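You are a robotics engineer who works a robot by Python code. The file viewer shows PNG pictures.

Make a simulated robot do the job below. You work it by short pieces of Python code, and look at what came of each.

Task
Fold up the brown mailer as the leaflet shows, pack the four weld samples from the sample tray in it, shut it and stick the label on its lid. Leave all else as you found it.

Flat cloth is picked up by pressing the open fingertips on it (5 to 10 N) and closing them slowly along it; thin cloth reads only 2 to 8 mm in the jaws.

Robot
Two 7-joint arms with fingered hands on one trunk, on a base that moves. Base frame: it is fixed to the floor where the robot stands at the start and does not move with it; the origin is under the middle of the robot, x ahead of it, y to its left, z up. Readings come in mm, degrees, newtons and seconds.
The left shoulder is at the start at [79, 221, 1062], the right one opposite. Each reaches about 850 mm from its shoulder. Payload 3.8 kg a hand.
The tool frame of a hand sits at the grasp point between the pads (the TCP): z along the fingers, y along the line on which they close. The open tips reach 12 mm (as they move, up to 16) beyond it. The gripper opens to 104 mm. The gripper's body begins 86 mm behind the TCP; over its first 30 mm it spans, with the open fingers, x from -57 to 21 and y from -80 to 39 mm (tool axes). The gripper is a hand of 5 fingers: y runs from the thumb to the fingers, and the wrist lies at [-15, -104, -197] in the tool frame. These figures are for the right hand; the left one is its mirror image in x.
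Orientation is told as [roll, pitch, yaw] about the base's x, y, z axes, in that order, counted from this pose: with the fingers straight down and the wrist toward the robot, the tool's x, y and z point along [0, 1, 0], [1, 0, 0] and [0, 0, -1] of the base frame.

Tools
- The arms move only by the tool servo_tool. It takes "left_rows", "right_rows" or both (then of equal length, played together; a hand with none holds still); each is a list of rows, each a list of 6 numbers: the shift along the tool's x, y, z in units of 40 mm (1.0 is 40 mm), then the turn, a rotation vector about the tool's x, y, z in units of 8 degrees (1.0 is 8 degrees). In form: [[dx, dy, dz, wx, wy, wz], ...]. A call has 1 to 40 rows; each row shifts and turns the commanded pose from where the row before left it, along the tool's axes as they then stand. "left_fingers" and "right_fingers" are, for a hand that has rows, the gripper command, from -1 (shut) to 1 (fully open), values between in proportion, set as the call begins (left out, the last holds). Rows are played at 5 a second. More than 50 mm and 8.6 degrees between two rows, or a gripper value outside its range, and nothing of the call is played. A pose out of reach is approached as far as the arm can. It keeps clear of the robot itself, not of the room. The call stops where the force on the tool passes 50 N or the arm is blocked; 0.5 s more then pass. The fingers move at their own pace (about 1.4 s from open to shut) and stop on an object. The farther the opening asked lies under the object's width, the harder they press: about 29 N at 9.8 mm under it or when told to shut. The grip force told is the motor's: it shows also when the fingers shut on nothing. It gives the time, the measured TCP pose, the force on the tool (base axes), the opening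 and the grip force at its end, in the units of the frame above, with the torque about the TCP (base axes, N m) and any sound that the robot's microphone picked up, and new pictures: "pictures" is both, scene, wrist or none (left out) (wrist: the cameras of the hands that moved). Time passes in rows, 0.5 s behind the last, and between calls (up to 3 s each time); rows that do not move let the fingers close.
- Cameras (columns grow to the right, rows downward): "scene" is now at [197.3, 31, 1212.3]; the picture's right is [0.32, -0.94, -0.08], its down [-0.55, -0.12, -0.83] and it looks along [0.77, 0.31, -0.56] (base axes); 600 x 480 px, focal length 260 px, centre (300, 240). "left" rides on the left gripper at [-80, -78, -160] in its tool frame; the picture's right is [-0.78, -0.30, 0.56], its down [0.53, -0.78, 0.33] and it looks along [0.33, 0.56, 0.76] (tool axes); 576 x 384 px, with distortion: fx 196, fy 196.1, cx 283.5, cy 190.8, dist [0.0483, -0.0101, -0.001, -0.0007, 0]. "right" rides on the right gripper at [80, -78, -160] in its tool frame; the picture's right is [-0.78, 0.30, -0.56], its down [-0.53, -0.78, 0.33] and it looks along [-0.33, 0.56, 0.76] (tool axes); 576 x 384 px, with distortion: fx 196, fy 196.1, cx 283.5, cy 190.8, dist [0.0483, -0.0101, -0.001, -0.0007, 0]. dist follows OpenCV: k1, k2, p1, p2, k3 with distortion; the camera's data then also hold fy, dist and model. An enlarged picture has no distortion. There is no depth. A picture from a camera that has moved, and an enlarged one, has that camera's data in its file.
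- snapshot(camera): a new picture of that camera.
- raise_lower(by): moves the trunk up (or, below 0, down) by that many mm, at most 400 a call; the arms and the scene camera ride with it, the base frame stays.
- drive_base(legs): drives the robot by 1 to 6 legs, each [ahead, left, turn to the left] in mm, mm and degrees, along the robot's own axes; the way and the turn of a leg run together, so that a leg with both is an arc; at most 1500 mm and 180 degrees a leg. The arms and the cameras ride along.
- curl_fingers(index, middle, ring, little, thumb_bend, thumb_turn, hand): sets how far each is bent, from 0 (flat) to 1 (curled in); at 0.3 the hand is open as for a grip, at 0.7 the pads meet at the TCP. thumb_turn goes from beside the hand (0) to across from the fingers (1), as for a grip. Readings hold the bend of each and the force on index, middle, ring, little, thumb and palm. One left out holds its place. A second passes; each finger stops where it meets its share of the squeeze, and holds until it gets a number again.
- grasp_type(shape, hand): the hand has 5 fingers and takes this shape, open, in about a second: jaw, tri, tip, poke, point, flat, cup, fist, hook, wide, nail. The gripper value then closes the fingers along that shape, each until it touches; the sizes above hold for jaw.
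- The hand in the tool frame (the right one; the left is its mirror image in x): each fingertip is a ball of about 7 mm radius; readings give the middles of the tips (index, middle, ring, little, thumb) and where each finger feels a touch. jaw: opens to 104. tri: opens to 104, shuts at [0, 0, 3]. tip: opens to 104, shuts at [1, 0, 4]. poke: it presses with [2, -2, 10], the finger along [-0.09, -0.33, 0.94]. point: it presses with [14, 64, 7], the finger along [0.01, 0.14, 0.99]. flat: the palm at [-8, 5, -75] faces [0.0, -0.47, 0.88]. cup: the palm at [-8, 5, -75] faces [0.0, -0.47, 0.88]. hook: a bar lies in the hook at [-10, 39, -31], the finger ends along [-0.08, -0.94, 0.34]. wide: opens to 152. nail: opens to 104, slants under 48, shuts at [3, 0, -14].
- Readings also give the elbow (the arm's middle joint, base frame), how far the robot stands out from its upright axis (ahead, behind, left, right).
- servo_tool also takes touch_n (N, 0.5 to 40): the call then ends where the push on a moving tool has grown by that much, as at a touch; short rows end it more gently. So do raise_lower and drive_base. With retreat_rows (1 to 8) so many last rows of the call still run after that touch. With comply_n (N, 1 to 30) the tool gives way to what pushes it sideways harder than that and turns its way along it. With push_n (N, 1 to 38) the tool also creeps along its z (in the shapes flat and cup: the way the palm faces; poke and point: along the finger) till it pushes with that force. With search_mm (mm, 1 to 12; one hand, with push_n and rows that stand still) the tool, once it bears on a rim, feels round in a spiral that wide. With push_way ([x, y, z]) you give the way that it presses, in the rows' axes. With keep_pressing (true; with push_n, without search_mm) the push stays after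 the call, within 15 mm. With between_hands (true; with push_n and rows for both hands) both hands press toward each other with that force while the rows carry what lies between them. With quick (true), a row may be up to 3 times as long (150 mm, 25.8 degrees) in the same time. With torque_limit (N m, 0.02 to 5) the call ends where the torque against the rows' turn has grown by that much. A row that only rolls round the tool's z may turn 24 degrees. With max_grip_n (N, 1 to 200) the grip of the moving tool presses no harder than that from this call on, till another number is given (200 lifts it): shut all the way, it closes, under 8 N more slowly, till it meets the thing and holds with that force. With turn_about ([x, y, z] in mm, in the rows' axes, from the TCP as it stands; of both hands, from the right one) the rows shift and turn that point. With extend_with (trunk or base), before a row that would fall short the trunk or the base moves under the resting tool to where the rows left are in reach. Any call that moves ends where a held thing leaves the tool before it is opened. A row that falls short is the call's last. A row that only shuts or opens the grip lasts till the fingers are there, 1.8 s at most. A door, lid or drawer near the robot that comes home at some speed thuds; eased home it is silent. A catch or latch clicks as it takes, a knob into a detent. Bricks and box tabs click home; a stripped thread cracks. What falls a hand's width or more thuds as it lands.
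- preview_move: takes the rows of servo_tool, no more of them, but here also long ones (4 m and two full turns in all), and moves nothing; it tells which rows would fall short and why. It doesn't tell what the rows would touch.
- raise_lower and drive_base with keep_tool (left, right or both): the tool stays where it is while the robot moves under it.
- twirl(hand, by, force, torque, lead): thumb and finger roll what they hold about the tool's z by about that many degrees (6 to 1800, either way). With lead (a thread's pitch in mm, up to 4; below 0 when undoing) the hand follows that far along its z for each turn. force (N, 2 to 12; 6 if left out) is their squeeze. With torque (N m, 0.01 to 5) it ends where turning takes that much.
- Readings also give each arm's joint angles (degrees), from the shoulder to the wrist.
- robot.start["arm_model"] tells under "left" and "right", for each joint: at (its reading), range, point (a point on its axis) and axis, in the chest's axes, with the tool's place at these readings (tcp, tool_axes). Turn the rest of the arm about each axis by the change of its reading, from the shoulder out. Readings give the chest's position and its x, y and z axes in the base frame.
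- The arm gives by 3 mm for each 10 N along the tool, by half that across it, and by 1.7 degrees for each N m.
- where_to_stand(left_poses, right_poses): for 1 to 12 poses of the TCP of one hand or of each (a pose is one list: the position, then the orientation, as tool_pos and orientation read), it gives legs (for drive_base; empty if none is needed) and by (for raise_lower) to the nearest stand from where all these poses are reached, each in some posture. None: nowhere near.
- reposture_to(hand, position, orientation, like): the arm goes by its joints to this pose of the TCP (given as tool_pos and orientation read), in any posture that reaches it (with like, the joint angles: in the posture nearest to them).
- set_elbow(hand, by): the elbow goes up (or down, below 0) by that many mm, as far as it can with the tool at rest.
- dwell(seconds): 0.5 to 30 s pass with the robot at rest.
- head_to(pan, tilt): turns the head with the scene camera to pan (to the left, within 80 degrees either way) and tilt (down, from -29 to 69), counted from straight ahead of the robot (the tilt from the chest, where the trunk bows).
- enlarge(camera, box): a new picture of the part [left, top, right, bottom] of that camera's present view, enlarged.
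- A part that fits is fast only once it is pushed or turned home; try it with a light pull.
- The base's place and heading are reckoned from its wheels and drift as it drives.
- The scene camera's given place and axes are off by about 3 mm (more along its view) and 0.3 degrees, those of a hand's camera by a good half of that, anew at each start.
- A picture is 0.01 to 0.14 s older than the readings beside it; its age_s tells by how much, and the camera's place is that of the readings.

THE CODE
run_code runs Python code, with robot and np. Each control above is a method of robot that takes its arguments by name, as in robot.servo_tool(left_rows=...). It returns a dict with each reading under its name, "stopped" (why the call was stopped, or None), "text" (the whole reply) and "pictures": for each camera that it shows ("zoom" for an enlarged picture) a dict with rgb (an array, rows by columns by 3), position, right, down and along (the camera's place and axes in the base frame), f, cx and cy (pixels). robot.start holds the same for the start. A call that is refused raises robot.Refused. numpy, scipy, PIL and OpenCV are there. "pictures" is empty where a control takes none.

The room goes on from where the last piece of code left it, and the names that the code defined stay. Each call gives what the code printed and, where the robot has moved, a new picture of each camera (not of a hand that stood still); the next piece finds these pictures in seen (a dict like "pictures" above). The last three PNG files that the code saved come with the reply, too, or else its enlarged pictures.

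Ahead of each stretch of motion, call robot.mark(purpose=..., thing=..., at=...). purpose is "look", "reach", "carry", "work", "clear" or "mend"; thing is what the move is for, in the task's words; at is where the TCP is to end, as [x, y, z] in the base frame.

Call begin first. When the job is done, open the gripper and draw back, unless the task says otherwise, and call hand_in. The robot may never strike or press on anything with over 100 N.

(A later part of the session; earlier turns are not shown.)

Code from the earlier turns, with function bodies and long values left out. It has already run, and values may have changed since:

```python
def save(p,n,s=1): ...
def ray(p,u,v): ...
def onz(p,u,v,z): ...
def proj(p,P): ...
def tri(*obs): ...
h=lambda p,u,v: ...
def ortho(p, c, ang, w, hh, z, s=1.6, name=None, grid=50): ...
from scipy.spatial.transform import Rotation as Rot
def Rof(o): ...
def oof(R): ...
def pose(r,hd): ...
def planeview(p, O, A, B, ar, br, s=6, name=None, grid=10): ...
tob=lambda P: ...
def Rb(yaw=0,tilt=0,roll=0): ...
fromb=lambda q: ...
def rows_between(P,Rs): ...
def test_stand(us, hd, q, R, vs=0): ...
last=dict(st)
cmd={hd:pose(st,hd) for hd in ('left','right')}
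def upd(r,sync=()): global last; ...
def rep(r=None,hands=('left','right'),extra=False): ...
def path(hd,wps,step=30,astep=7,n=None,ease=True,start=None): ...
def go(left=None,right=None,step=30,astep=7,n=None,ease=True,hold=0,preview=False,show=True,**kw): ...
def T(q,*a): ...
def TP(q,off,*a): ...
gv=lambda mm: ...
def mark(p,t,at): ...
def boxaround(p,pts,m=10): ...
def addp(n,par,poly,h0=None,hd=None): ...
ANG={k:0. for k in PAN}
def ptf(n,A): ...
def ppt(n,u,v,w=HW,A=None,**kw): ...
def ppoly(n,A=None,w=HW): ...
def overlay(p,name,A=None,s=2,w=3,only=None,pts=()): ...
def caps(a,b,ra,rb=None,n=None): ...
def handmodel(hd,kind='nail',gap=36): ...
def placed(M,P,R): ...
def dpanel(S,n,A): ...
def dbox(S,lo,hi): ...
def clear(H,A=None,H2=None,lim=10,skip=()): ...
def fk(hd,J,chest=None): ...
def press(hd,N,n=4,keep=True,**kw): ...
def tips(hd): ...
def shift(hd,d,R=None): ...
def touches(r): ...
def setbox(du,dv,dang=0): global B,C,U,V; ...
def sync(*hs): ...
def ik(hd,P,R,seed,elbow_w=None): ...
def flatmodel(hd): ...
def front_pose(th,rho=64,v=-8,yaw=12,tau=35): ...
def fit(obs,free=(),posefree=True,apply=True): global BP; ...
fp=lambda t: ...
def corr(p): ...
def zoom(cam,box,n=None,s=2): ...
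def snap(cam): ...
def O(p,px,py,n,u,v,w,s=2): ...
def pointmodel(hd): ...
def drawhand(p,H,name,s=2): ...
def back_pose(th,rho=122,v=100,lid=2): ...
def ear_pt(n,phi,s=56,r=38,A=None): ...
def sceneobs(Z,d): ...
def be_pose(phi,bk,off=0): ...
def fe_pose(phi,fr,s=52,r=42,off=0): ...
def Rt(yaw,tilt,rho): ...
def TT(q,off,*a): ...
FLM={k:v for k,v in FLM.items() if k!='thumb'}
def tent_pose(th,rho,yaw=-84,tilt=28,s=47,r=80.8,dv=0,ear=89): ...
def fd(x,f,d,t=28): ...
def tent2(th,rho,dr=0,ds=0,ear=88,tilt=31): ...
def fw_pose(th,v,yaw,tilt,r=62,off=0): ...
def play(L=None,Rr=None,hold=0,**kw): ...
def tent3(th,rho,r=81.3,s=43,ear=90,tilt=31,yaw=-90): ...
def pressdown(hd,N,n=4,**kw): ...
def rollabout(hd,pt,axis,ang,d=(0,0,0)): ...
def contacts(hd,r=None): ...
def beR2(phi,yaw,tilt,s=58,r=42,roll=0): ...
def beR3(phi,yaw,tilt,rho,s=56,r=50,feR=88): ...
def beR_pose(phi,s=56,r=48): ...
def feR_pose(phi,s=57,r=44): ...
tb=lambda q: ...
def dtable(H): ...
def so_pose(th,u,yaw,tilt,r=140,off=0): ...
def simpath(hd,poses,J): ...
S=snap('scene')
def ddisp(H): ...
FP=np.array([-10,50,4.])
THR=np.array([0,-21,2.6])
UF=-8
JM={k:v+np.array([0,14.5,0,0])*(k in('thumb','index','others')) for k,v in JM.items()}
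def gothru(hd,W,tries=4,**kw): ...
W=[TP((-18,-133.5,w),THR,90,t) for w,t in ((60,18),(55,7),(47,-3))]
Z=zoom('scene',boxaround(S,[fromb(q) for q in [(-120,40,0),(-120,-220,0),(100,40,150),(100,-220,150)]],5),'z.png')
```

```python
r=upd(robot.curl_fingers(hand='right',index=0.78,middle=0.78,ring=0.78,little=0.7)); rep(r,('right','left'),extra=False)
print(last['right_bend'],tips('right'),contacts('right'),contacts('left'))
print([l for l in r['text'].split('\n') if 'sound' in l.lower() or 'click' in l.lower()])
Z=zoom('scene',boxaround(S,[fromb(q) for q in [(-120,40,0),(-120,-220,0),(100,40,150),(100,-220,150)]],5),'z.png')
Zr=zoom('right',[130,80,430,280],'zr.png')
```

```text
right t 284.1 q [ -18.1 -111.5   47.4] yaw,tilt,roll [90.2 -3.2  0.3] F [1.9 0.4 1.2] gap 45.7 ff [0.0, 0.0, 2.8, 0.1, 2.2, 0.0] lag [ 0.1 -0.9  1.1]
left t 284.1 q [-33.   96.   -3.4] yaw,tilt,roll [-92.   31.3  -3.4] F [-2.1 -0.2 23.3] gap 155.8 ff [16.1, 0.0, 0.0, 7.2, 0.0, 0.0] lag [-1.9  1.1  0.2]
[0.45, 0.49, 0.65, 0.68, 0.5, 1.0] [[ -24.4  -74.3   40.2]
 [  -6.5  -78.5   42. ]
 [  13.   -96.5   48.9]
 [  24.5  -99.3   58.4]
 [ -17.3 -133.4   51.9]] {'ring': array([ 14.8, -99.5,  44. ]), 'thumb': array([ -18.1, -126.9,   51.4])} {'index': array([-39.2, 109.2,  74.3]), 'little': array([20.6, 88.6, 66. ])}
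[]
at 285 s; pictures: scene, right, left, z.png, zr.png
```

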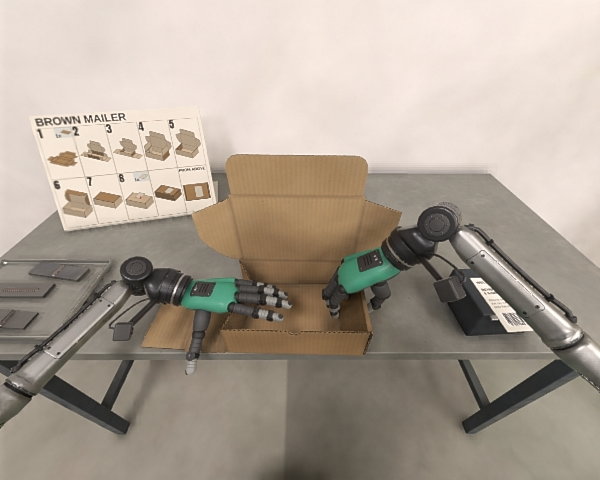

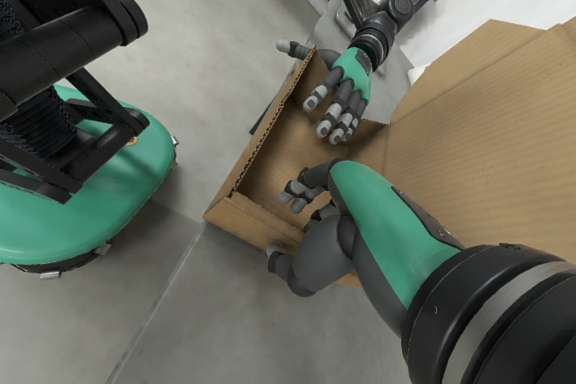

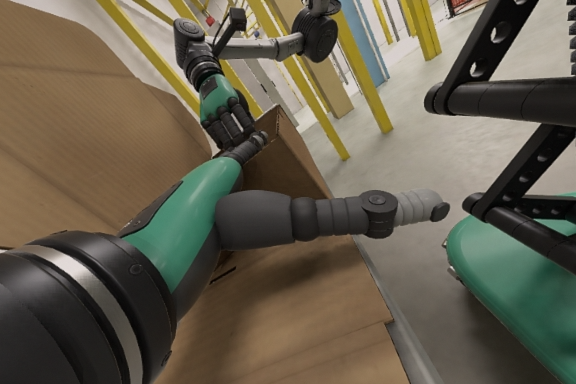

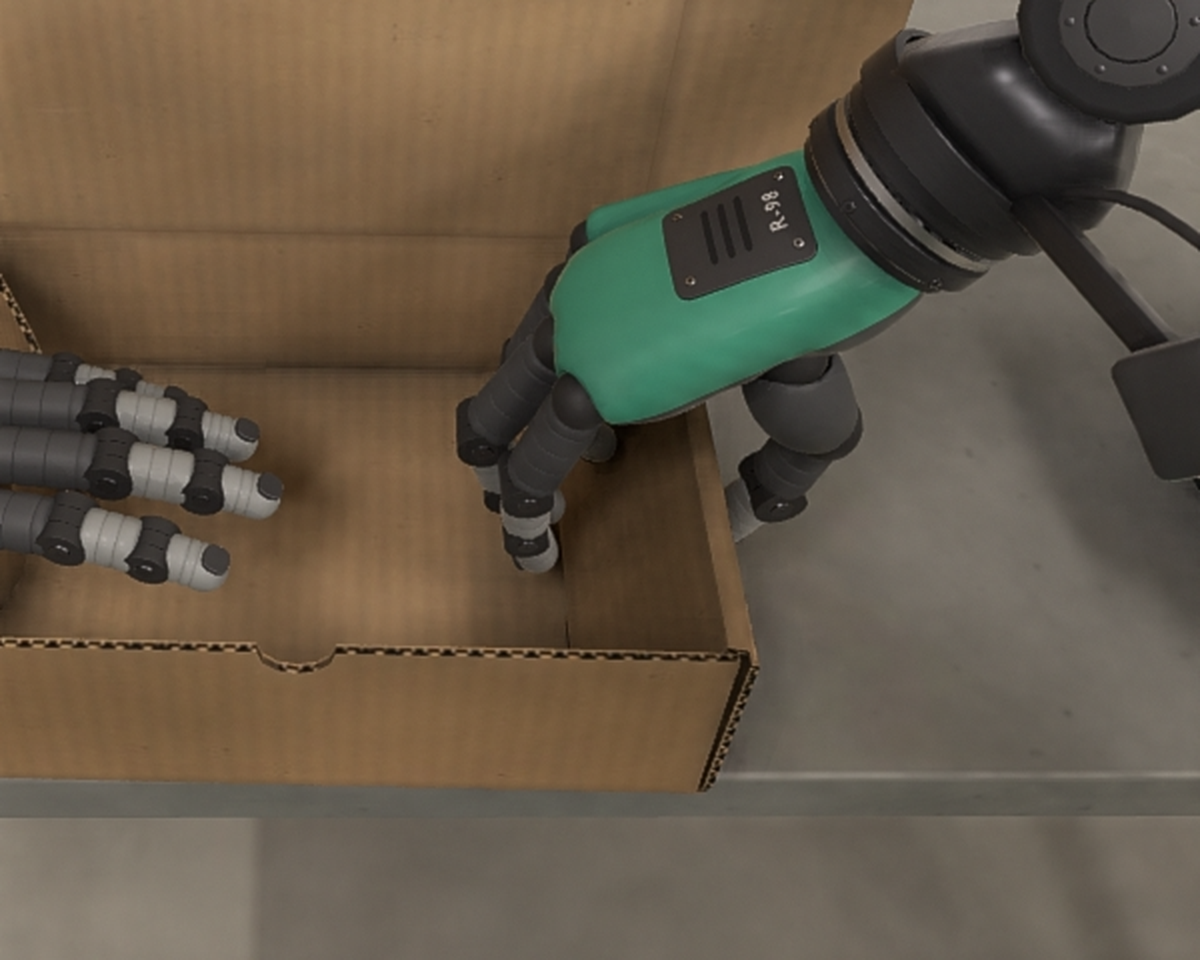

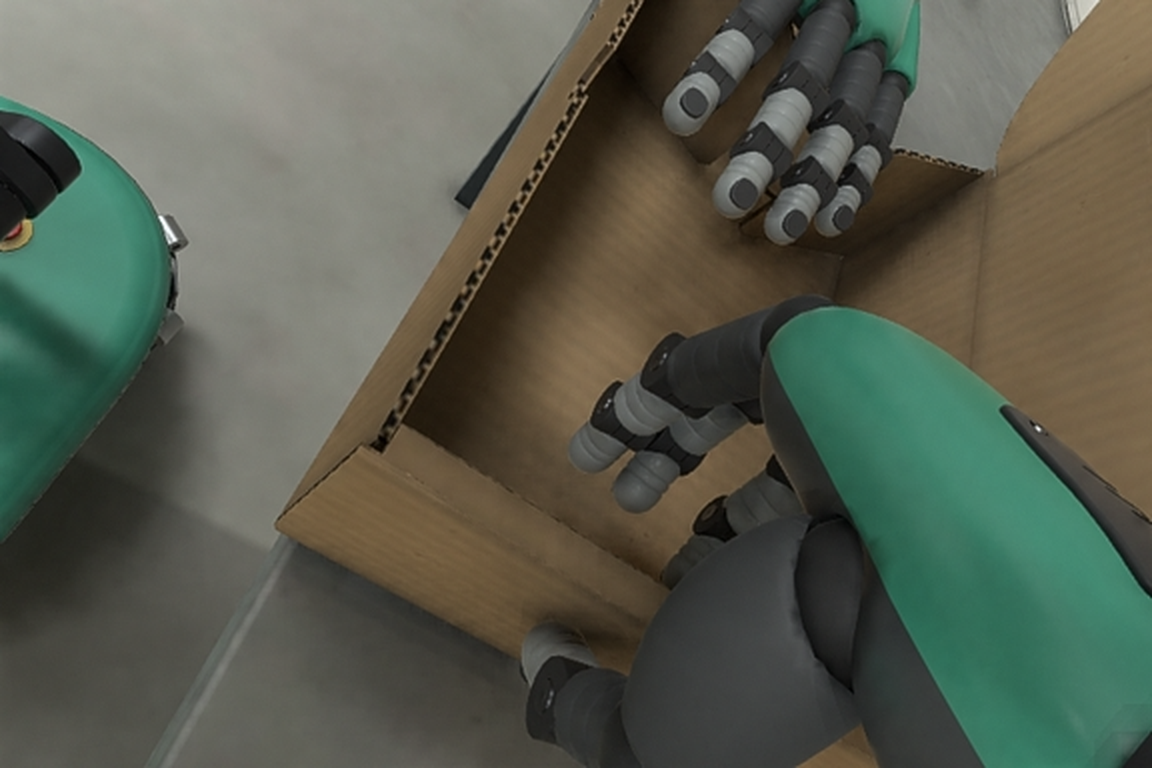

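```python
r=upd(robot.dwell(seconds=1.5)); rep(r,('right','left'))
print(last['right_bend'],tips('right'),contacts('right'),contacts('left'))
print(r['text'][:300])
Z=zoom('scene',boxaround(S,[fromb(q) for q in [(-120,40,0),(-120,-220,0),(100,40,150),(100,-220,150)]],5),'z.png')
```

```text
right t 286.6 q [ -18.5 -111.9   47.4] yaw,tilt,roll [90.2 -3.3  0.3] F [1.4 1.2 0.6] gap 45.5 ff [0.1, 0.1, 2.5, 0.0, 1.6, 0.1] lag [ 0.5 -0.5  1.1]
left t 286.6 q [-32.7  96.   -3. ] yaw,tilt,roll [-91.9  31.4  -3.4] F [-1.3 -0.4 24.8] gap 155.0 ff [18.0, 0.0, 0.1, 6.1, 0.0, 0.4] lag [-2.2  1.2 -0.2]
[0.45, 0.49, 0.65, 0.68, 0.5, 1.0] [[ -24.7  -74.7   40.2]
 [  -6.9  -78.9   41.9]
 [  12.6  -96.9   48.9]
 [  24.1  -99.6   58.4]
 [ -17.7 -133.7   52. ]] {'ring': array([  14. , -100.4,   43.5]), 'thumb': array([ -18.9, -126.6,   51. ])} {'index': array([-38.8, 108.8,  74.4]), 'little': array([21.7, 89.3, 65.2])}
t: 286.6
left_tool_pos: [515.0, 415.4, 796.8]
left_orientation: [-3.4, -31.4, -82.1]
left_ft_force: [-1.2, -0.6, 24.8]
left_mean force: [-0.86, -0.69, 24.3]
left_still pressing with: 25
left_wrist_torque: [0.31, -0.22, -0.09]
left_finger_gap: 155.0
left_gripper_force: 12.3
left_shape: fingers
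left_b
at 287 s; pictures: scene, z.png
```

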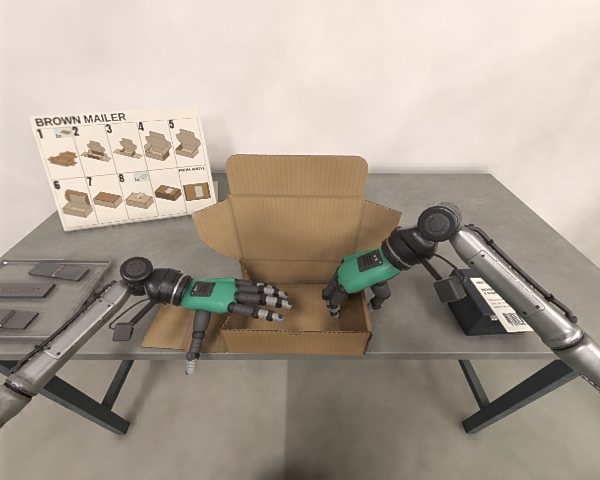

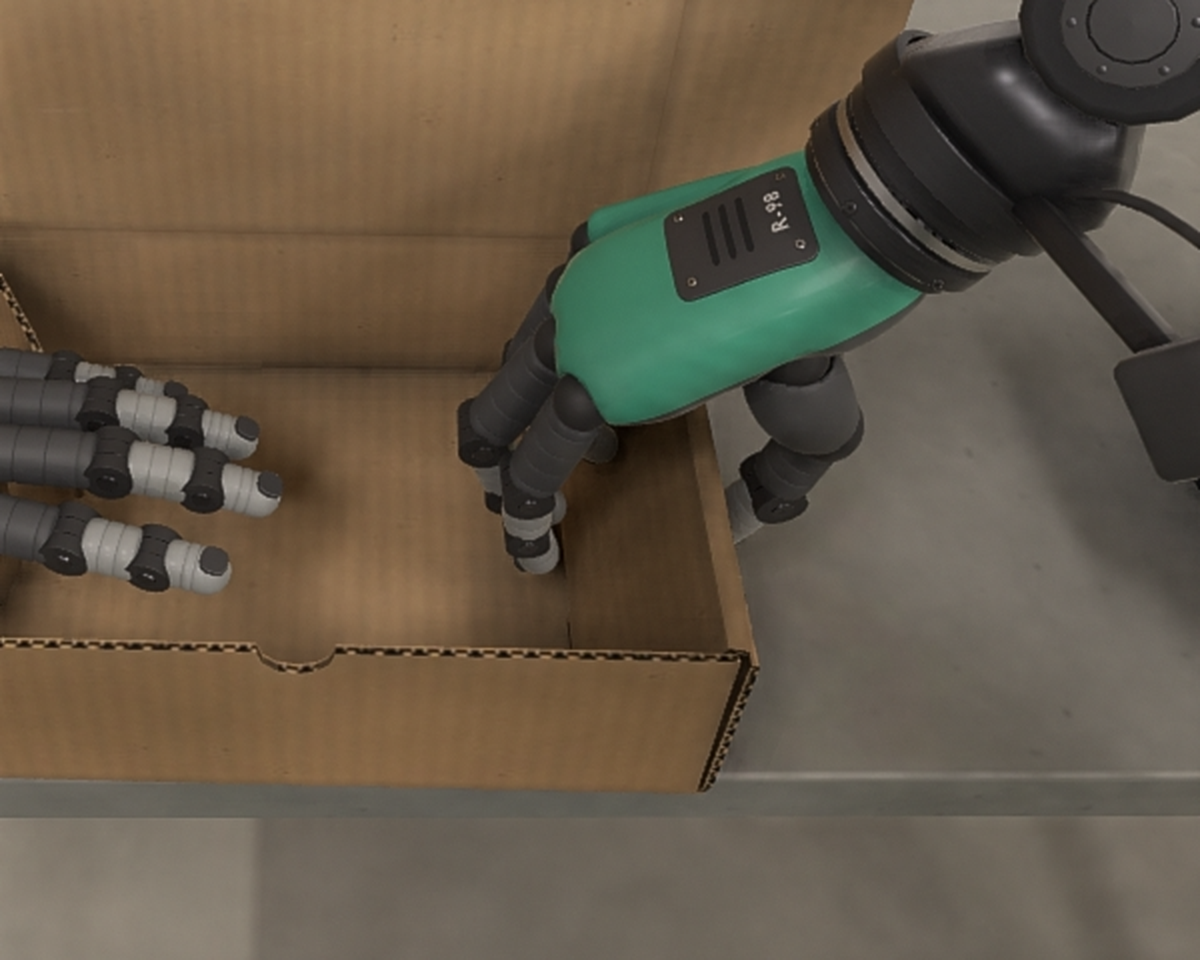

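```python
def snd(r): return [l for l in r['text'].split('\n') if 'sound' in l.lower() or 'click' in l.lower() or 'heard' in l.lower()]
r=upd(robot.curl_fingers(hand='right',index=0.8,middle=0.8,ring=0.8,thumb_bend=0.66)); rep(r,('right','left'))
print(last['right_bend'],tips('right'),contacts('right'),contacts('left'),snd(r),last['right_gripper_force'])
Z=zoom('scene',boxaround(S,[fromb(q) for q in [(-120,40,0),(-120,-220,0),(100,40,150),(100,-220,150)]],5),'z.png')
```

```text
right t 287.9 q [ -18.7 -109.2   45.5] yaw,tilt,roll [90.2 -3.3  0.4] F [-1.3  5.1 -0.6] gap 7.9 ff [4.7, 5.7, 0.1, 0.0, 4.9, 0.0] lag [ 0.7 -3.2  3. ]
left t 287.9 q [-32.7  96.5  -3.1] yaw,tilt,roll [-91.9  31.4  -3.4] F [-0.5 -1.8 25.3] gap 155.1 ff [18.1, 0.0, 0.0, 6.6, 0.1, 0.4] lag [-2.2  0.7 -0.1]
[0.75, 0.76, 0.74, 0.69, 0.62, 1.0] [[ -23.5 -110.5   50. ]
 [  -8.6 -109.3   56.5]
 [   7.8 -107.9   56. ]
 [  23.9  -98.    56.7]
 [ -18.3 -131.5   43.3]] {'index': array([ -24. , -115.9,   49.6]), 'middle': array([  -7.1, -115.8,   49.9]), 'thumb': array([ -17.5, -125.3,   43.3])} {'index': array([-39.7, 110.2,  74.5]), 'little': array([21.5, 90.2, 65.1])} [] 7.4
at 288 s; pictures: scene, right, z.png
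```

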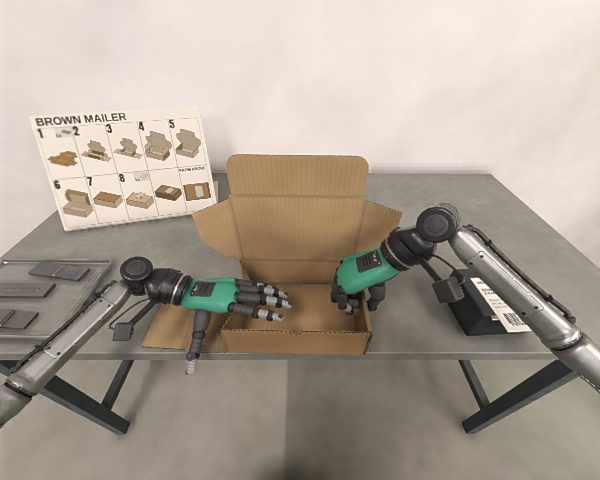

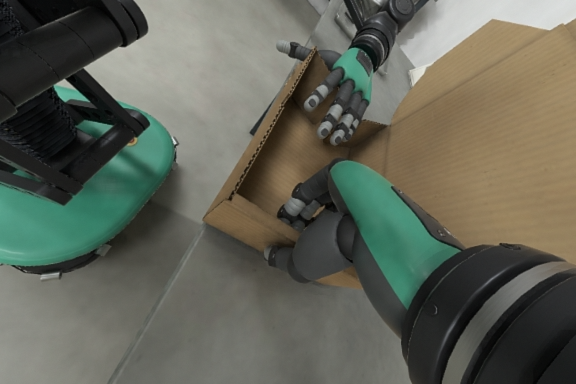

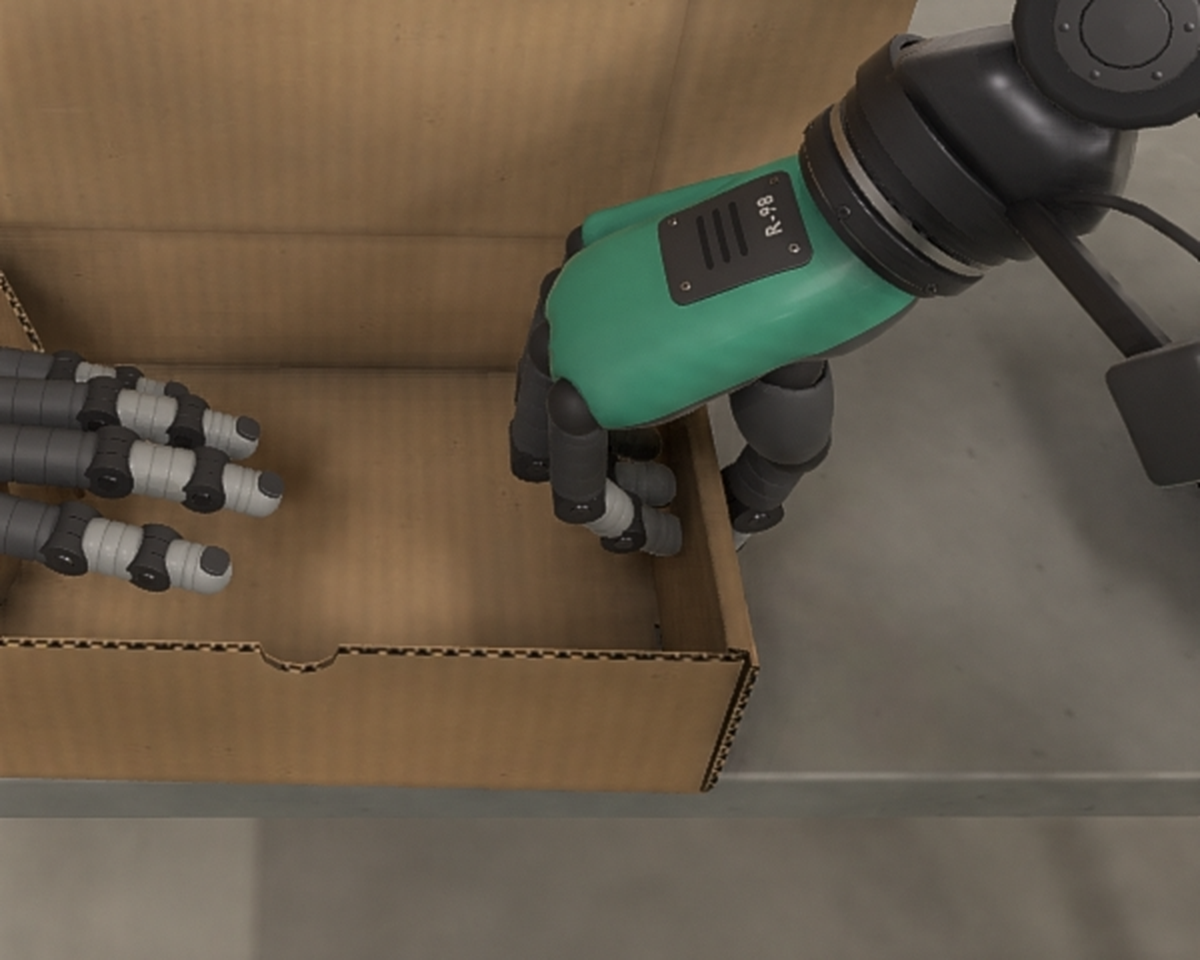

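```python
print(r['text']); print([k for k in r.keys()])
Z=zoom('scene',boxaround(S,[fromb(q) for q in [(-70,-80,0),(-70,-140,0),(80,-80,60),(80,-140,60)]],5),'z.png'); overlay(Z,'zo.png',dict(ANG,soR=90,srR=90,siR=90))
```

```text
t: 287.9
left_tool_pos: [514.9, 415.9, 796.7]
left_orientation: [-3.4, -31.4, -82.1]
left_ft_force: [-0.2, -1.9, 25.3]
left_mean force: [-0.54, -0.96, 24.22]
left_still pressing with: 25
left_wrist_torque: [0.34, -0.23, -0.09]
left_finger_gap: 155.1
left_gripper_force: 12.5
left_shape: fingers
left_bend: [0.0, 0.0, 0.0, 0.02, 0.17, 0.25]
left_finger forces: [18.1, 0.0, 0.0, 6.6, 0.1, 0.4]
left_fingertips: [[-20.3, 98.7, -28.9], [11.2, 105.6, -19.6], [32.6, 98.2, -24.2], [46.8, 74.8, -34.4], [-96.2, -52.3, -52.2]]
left_touch: [[-11.8, 28.9, -72.7], -, -, [50.9, 39.4, -59.0], -]
left_joint angles: [25.5, 39.4, -25.5, 94.3, 109.2, -76.1, -78.0]
left_elbow: [187.8, 656.1, 913.6]
right_tool_pos: [563.7, 215.6, 845.3]
right_orientation: [0.4, 3.3, 100.0]
right_ft_force: [-2.2, 4.8, -0.6]
right_mean force: [0.05, 1.26, 0.72]
right_wrist_torque: [-0.1, 0.03, 0.01]
right_finger_gap: 7.9
right_gripper_force: 7.4
right_shape: fingers
right_bend: [0.75, 0.76, 0.74, 0.69, 0.62, 1.0]
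right_finger forces: [4.7, 5.7, 0.1, 0.0, 4.9, 0.0]
right_fingertips: [[4.8, -1.5, -4.4], [-10.0, -0.8, -11.0], [-26.4, 0.6, -10.7], [-42.6, 10.4, -12.1], [-0.4, -22.1, 3.5]]
right_touch: [[5.3, -6.9, -3.7], [-11.6, -6.9, -4.1], -, -, [-1.2, -16.0, 3.1]]
right_joint angles: [40.9, 39.0, -33.5, 111.2, 76.6, -87.7, -42.0]
right_elbow: [395.6, -109.0, 943.8]
trunk travel left (down, up): [-211.0, 245.0]
robot x, y, heading: [122.7, 235.5, 11.0]
stands out: [504.0, 351.0, 474.0, 471.0]
chest position: [135.4, 238.4, 1138.1]
chest axes: [[0.9693, 0.1899, -0.1562], [-0.1923, 0.9813, -0.0002], [0.1532, 0.0303, 0.9877]]
head pan, tilt: [0.1, 33.0]
['stopped', 'text', 't', 'left_tool_pos', 'left_orientation', 'left_ft_force', 'left_mean force', 'left_still pressing with', 'left_wrist_torque', 'left_finger_gap', 'left_gripper_force', 'left_shape', 'left_bend', 'left_finger forces', 'left_fingertips', 'left_touch', 'left_joint angles', 'left_elbow', 'right_tool_pos', 'right_orientation', 'right_ft_force', 'right_mean force', 'right_wrist_torque', 'right_finger_gap', 'right_gripper_force', 'right_shape', 'right_bend', 'right_finger forces', 'right_fingertips', 'right_touch', 'right_joint angles', 'right_elbow', 'trunk travel left (down, up)', 'robot x, y, heading', 'stands out', 'chest position', 'chest axes', 'head pan, tilt', 'pictures']
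at 288 s; pictures: z.png, zo.png
```

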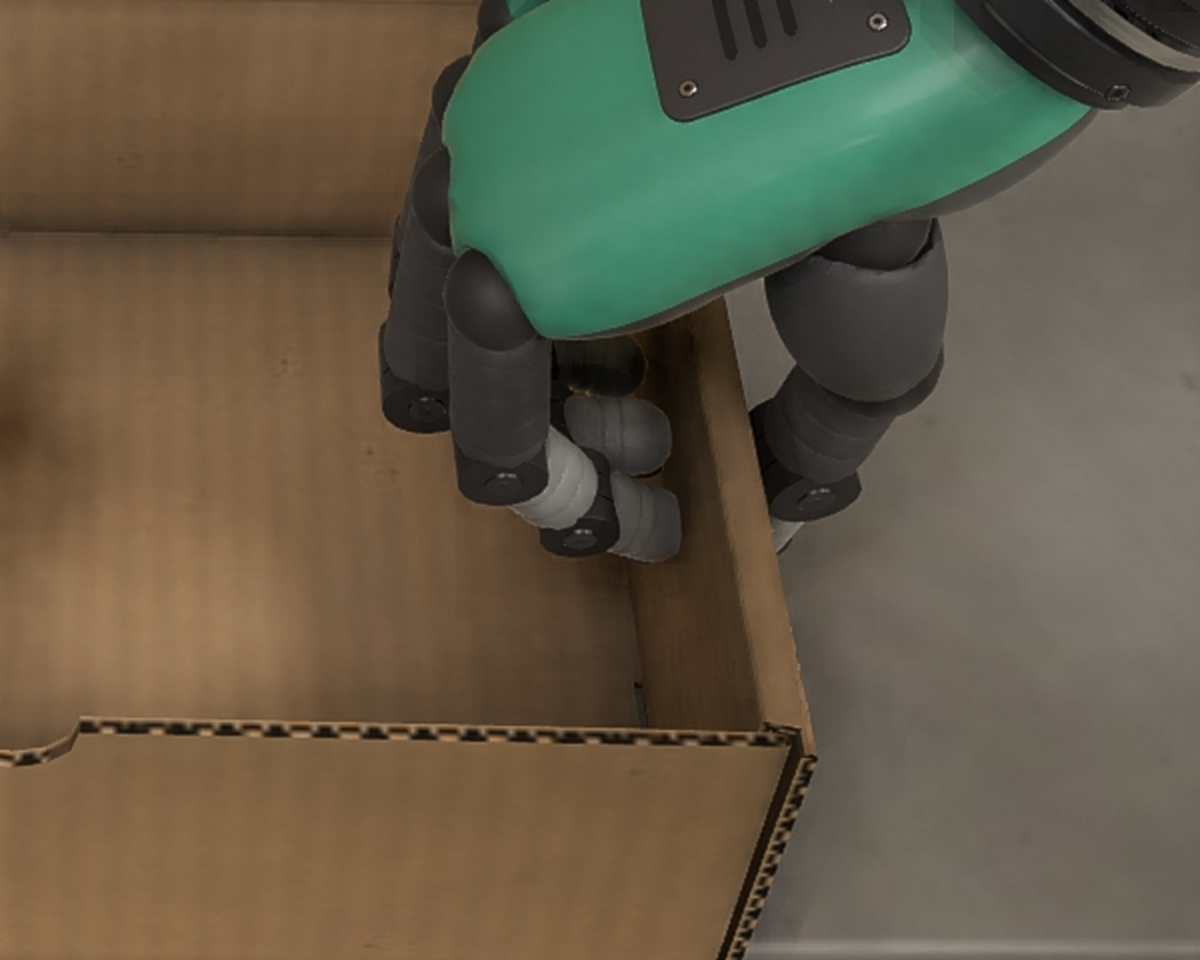

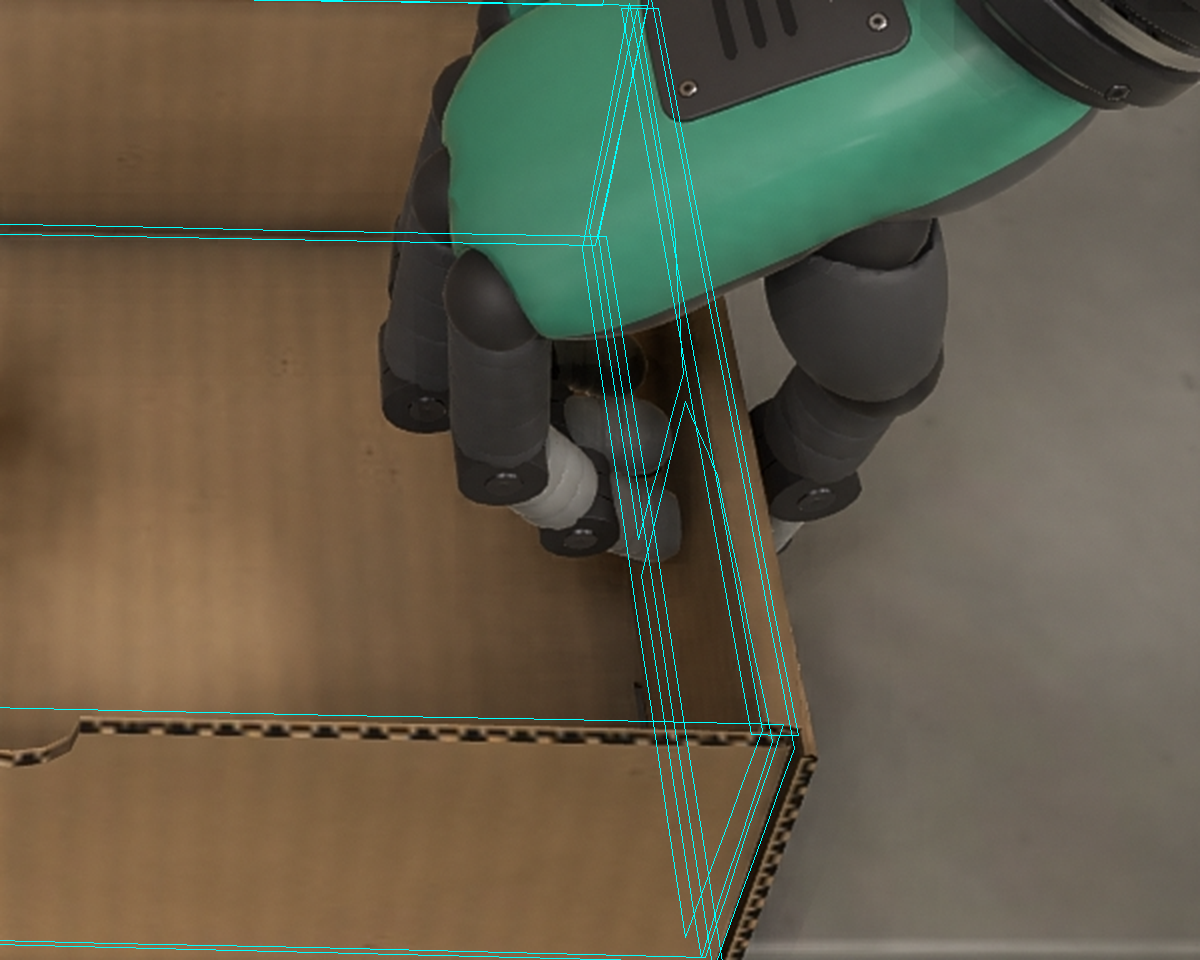

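```python
r=upd(robot.curl_fingers(hand='right',index=0.85,middle=0.85,ring=0.85,thumb_bend=0.78)); rep(r,('right','left'))
print(last['right_bend'],tips('right'),contacts('right'),contacts('left'),snd(r),last['right_gripper_force'])
Z=zoom('scene',boxaround(S,[fromb(q) for q in [(-70,-80,0),(-70,-140,0),(80,-80,60),(80,-140,60)]],5),'z.png')
```

```text
right t 288.9 q [ -19.5 -108.6   45.5] yaw,tilt,roll [90.7 -3.6  0.6] F [ 0.7  8.7 -0.4] gap 7.0 ff [8.1, 8.6, 9.4, 0.0, 16.6, 0.1] lag [ 1.5 -3.7  3. ]
left t 288.9 q [-32.6  96.5  -3. ] yaw,tilt,roll [-92.   31.4  -3.4] F [-1.2 -2.3 23.9] gap 155.1 ff [18.3, 0.0, 0.0, 6.5, 0.0, 0.5] lag [-2.3  0.7 -0.2]
[0.76, 0.77, 0.76, 0.7, 0.7, 1.0] [[ -24.  -111.5   51.5]
 [  -8.8 -110.5   55.9]
 [   6.6 -112.    58.2]
 [  23.1  -97.    56.5]
 [ -17.  -132.6   41.8]] {'index': array([ -25. , -117.3,   51.3]), 'middle': array([ -10.1, -117.1,   51.8]), 'ring': array([   9.6, -116.7,   52.8]), 'thumb': array([ -18. , -126.2,   41.7])} {'index': array([-38.7, 109.2,  74.5]), 'little': array([21.7, 90. , 65.1])} [] 21.6
at 289 s; pictures: scene, z.png
```

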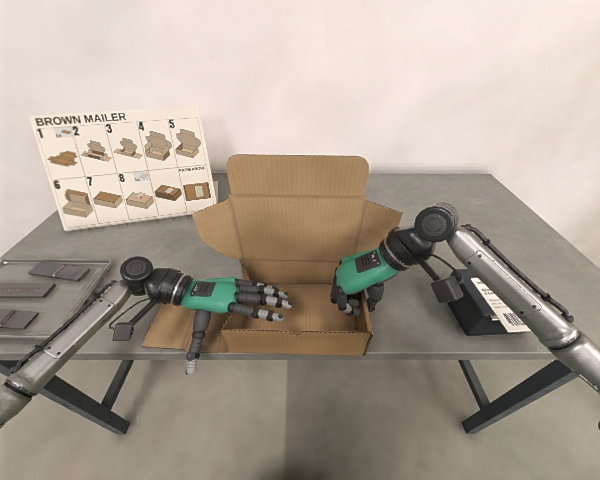

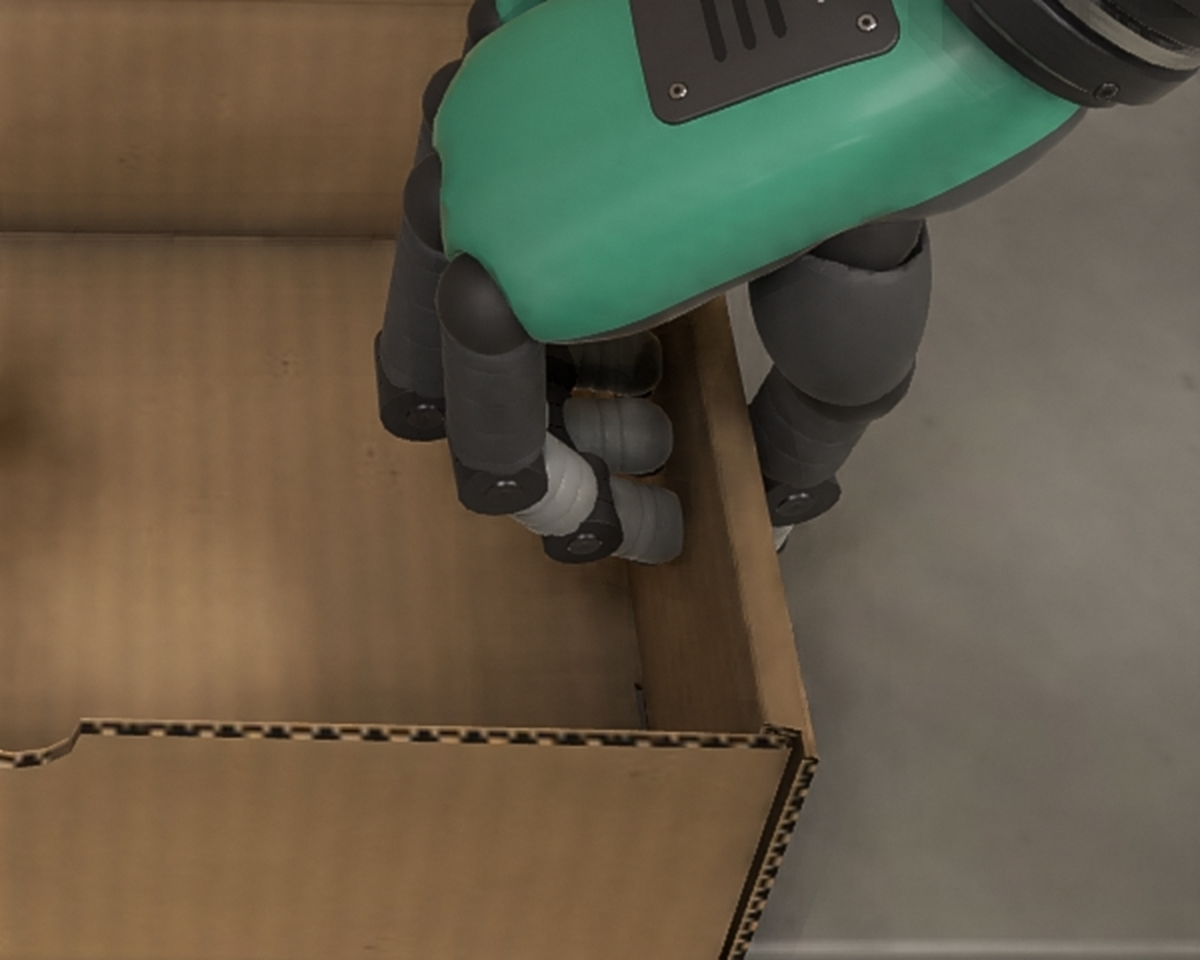

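```python
ANG.update(soR=90,srR=90,siR=90,feR=90,beR=90,feL=108,beL=118)
sync('left')
piv=(-39,109,74)
def yawabout(hd,pt,ang,d=(0,0,0)): return rollabout(hd,pt,(0,0,1),ang,d)
W=[yawabout('left',piv,7,(1,7,0)),yawabout('left',piv,14,(2,14,0))]
mark('work','left ears',W[-1][0])
r=go(left=W,n=5,ease=False,hold=0,push_n=7,push_way=list(W[0][1].T@np.array([0,0,-1.]))); sync('left'); print(contacts('left'))
W=[shift('left',(0,0,14)),shift('left',(-8,22,34))]
mark('clear','left ears',W[-1][0])
r=go(left=W,step=16); sync('left'); rep(hands=('right',))
Z=zoom('scene',boxaround(S,[fromb(q) for q in [(-160,300,0),(-160,-300,0),(200,300,150),(200,-300,150)]],5),'z.png')
Z2=zoom('scene',boxaround(S,[fromb(q) for q in [(-90,190,0),(-90,30,0),(100,190,100),(100,30,100)]],5),'z2.png'); overlay(Z2,'zo.png',dict(ANG,feL=90,beL=90))
Zr=zoom('right',[240,20,420,140],'zr.png')
```

```text
STOPPED stopped in row 3 (left hand): the held thing left the tool; the commanded pose is now the measured one
  > left joints allow a turn about the tool's z of: [120.0, -210.0]
  > stopped in row 3 (left hand): the held thing left the tool; the commanded pose is now the measured one
left t 289.9 q [-32.1  97.3  -2.6] yaw,tilt,roll [-90.1  30.8  -3.4] F [0.5 0.1 2.6] gap 161.5 ff [2.2, 0.0, 0.0, 1.4, 0.0, 0.0] lag [0. 0. 0.]
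{'index': array([-38.1, 109.3,  73.3]), 'little': array([ 27. , 102.8,  69.4])}
  > left joints allow a turn about the tool's z of: [120.0, -210.0]
left t 291.3 q [-39.6 118.8  31.2] yaw,tilt,roll [-89.7  30.9  -3.6] F [0.7 0.7 0.1] gap 157.9 ff [0.0, 0.1, 0.0, 0.0, 0.0, 0.1] lag [-0.6  0.5  0.2]
  > left joints allow a turn about the tool's z of: [120.0, -210.0]
right t 291.3 q [ -18.3 -109.7   44.9] yaw,tilt,roll [90.7 -3.9  0.7] F [ 0.2  0.7 -0.1] gap 8.0 ff [9.2, 5.9, 5.1, 0.0, 20.2, 0.0] lag [ 0.3 -2.7  3.6]
at 291 s; pictures: scene, left, z2.png, zo.png, zr.png
```

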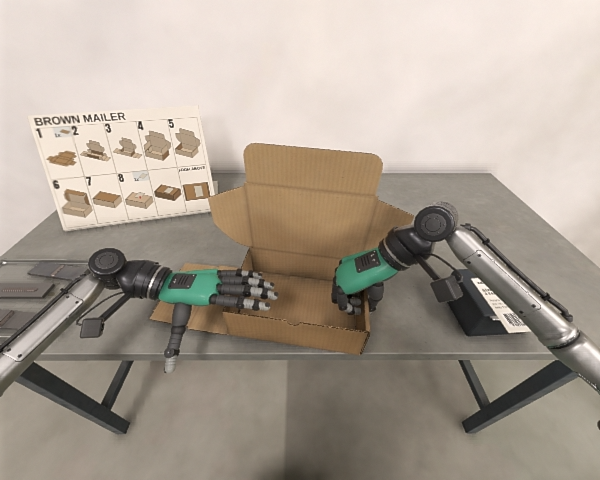

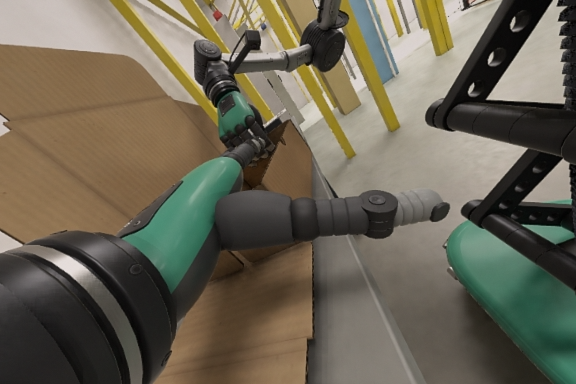

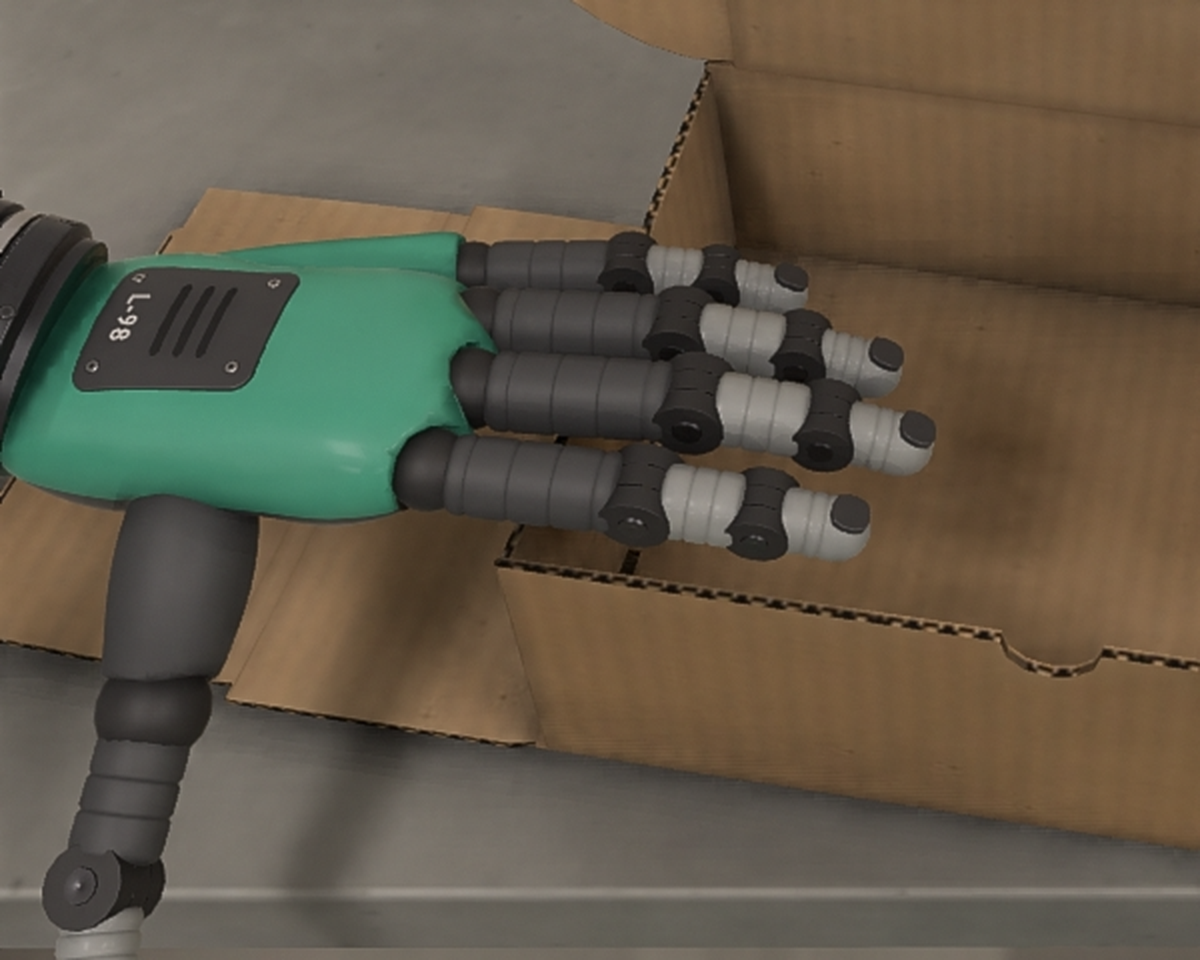

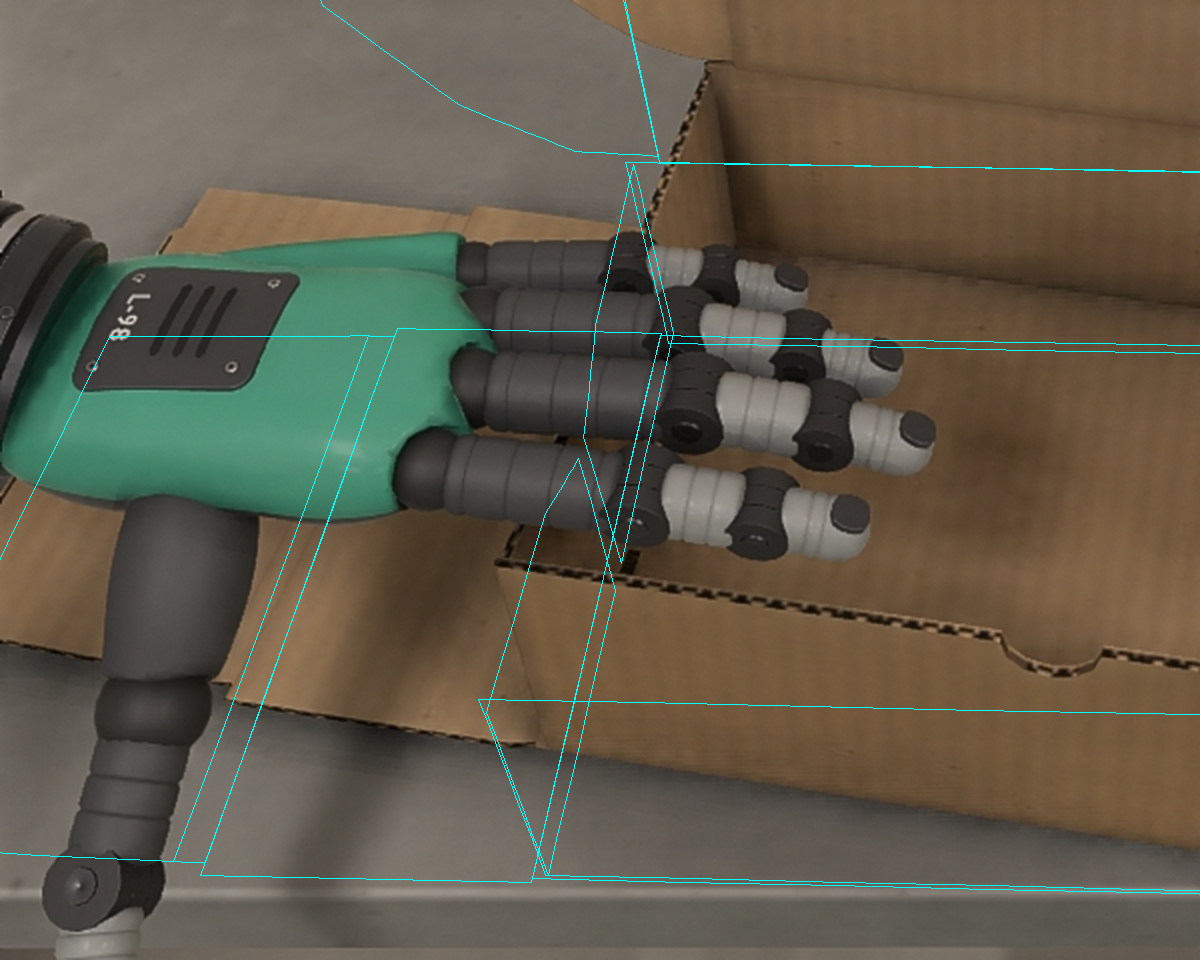

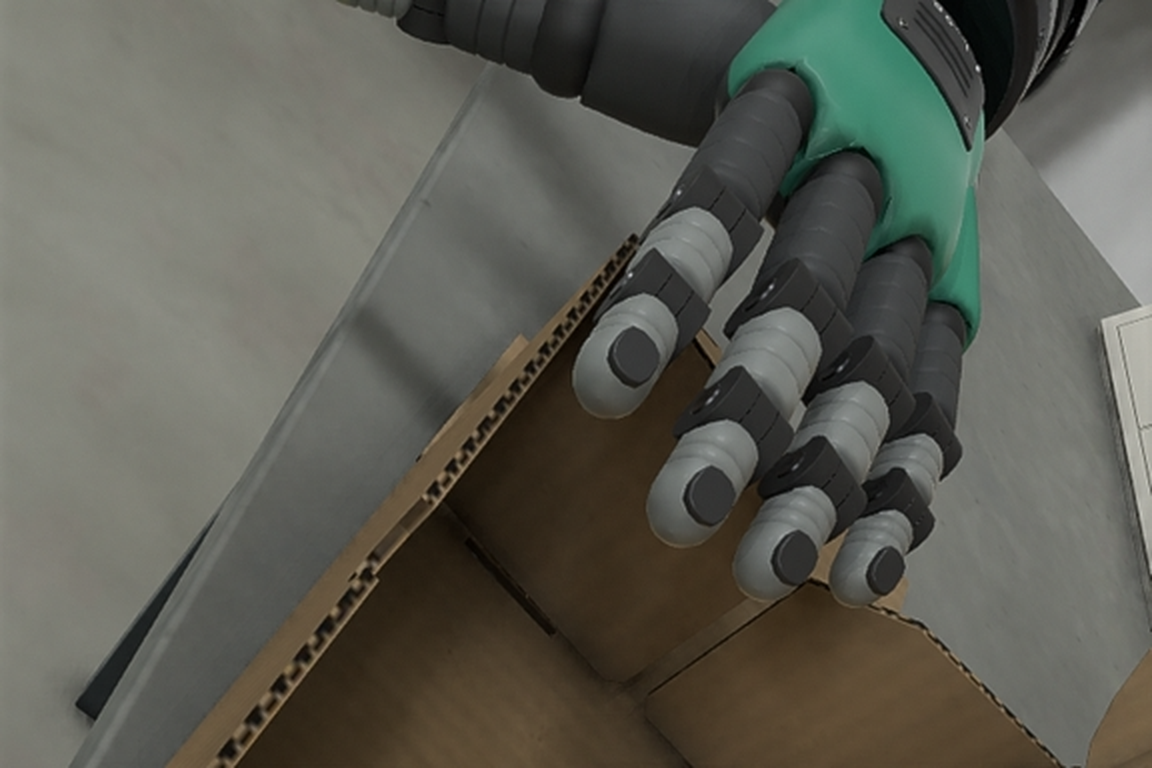

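```python
Z=zoom('scene',boxaround(S,[fromb(q) for q in [(-160,300,0),(-160,-300,0),(200,300,150),(200,-300,150)]],5),'z.png')
Zr2=zoom('right',[150,0,576,284],'zr2.png')
Zl=zoom('left',[80,60,440,384],'zl.png')
```

```text
at 291 s; pictures: z.png, zr2.png, zl.png
```

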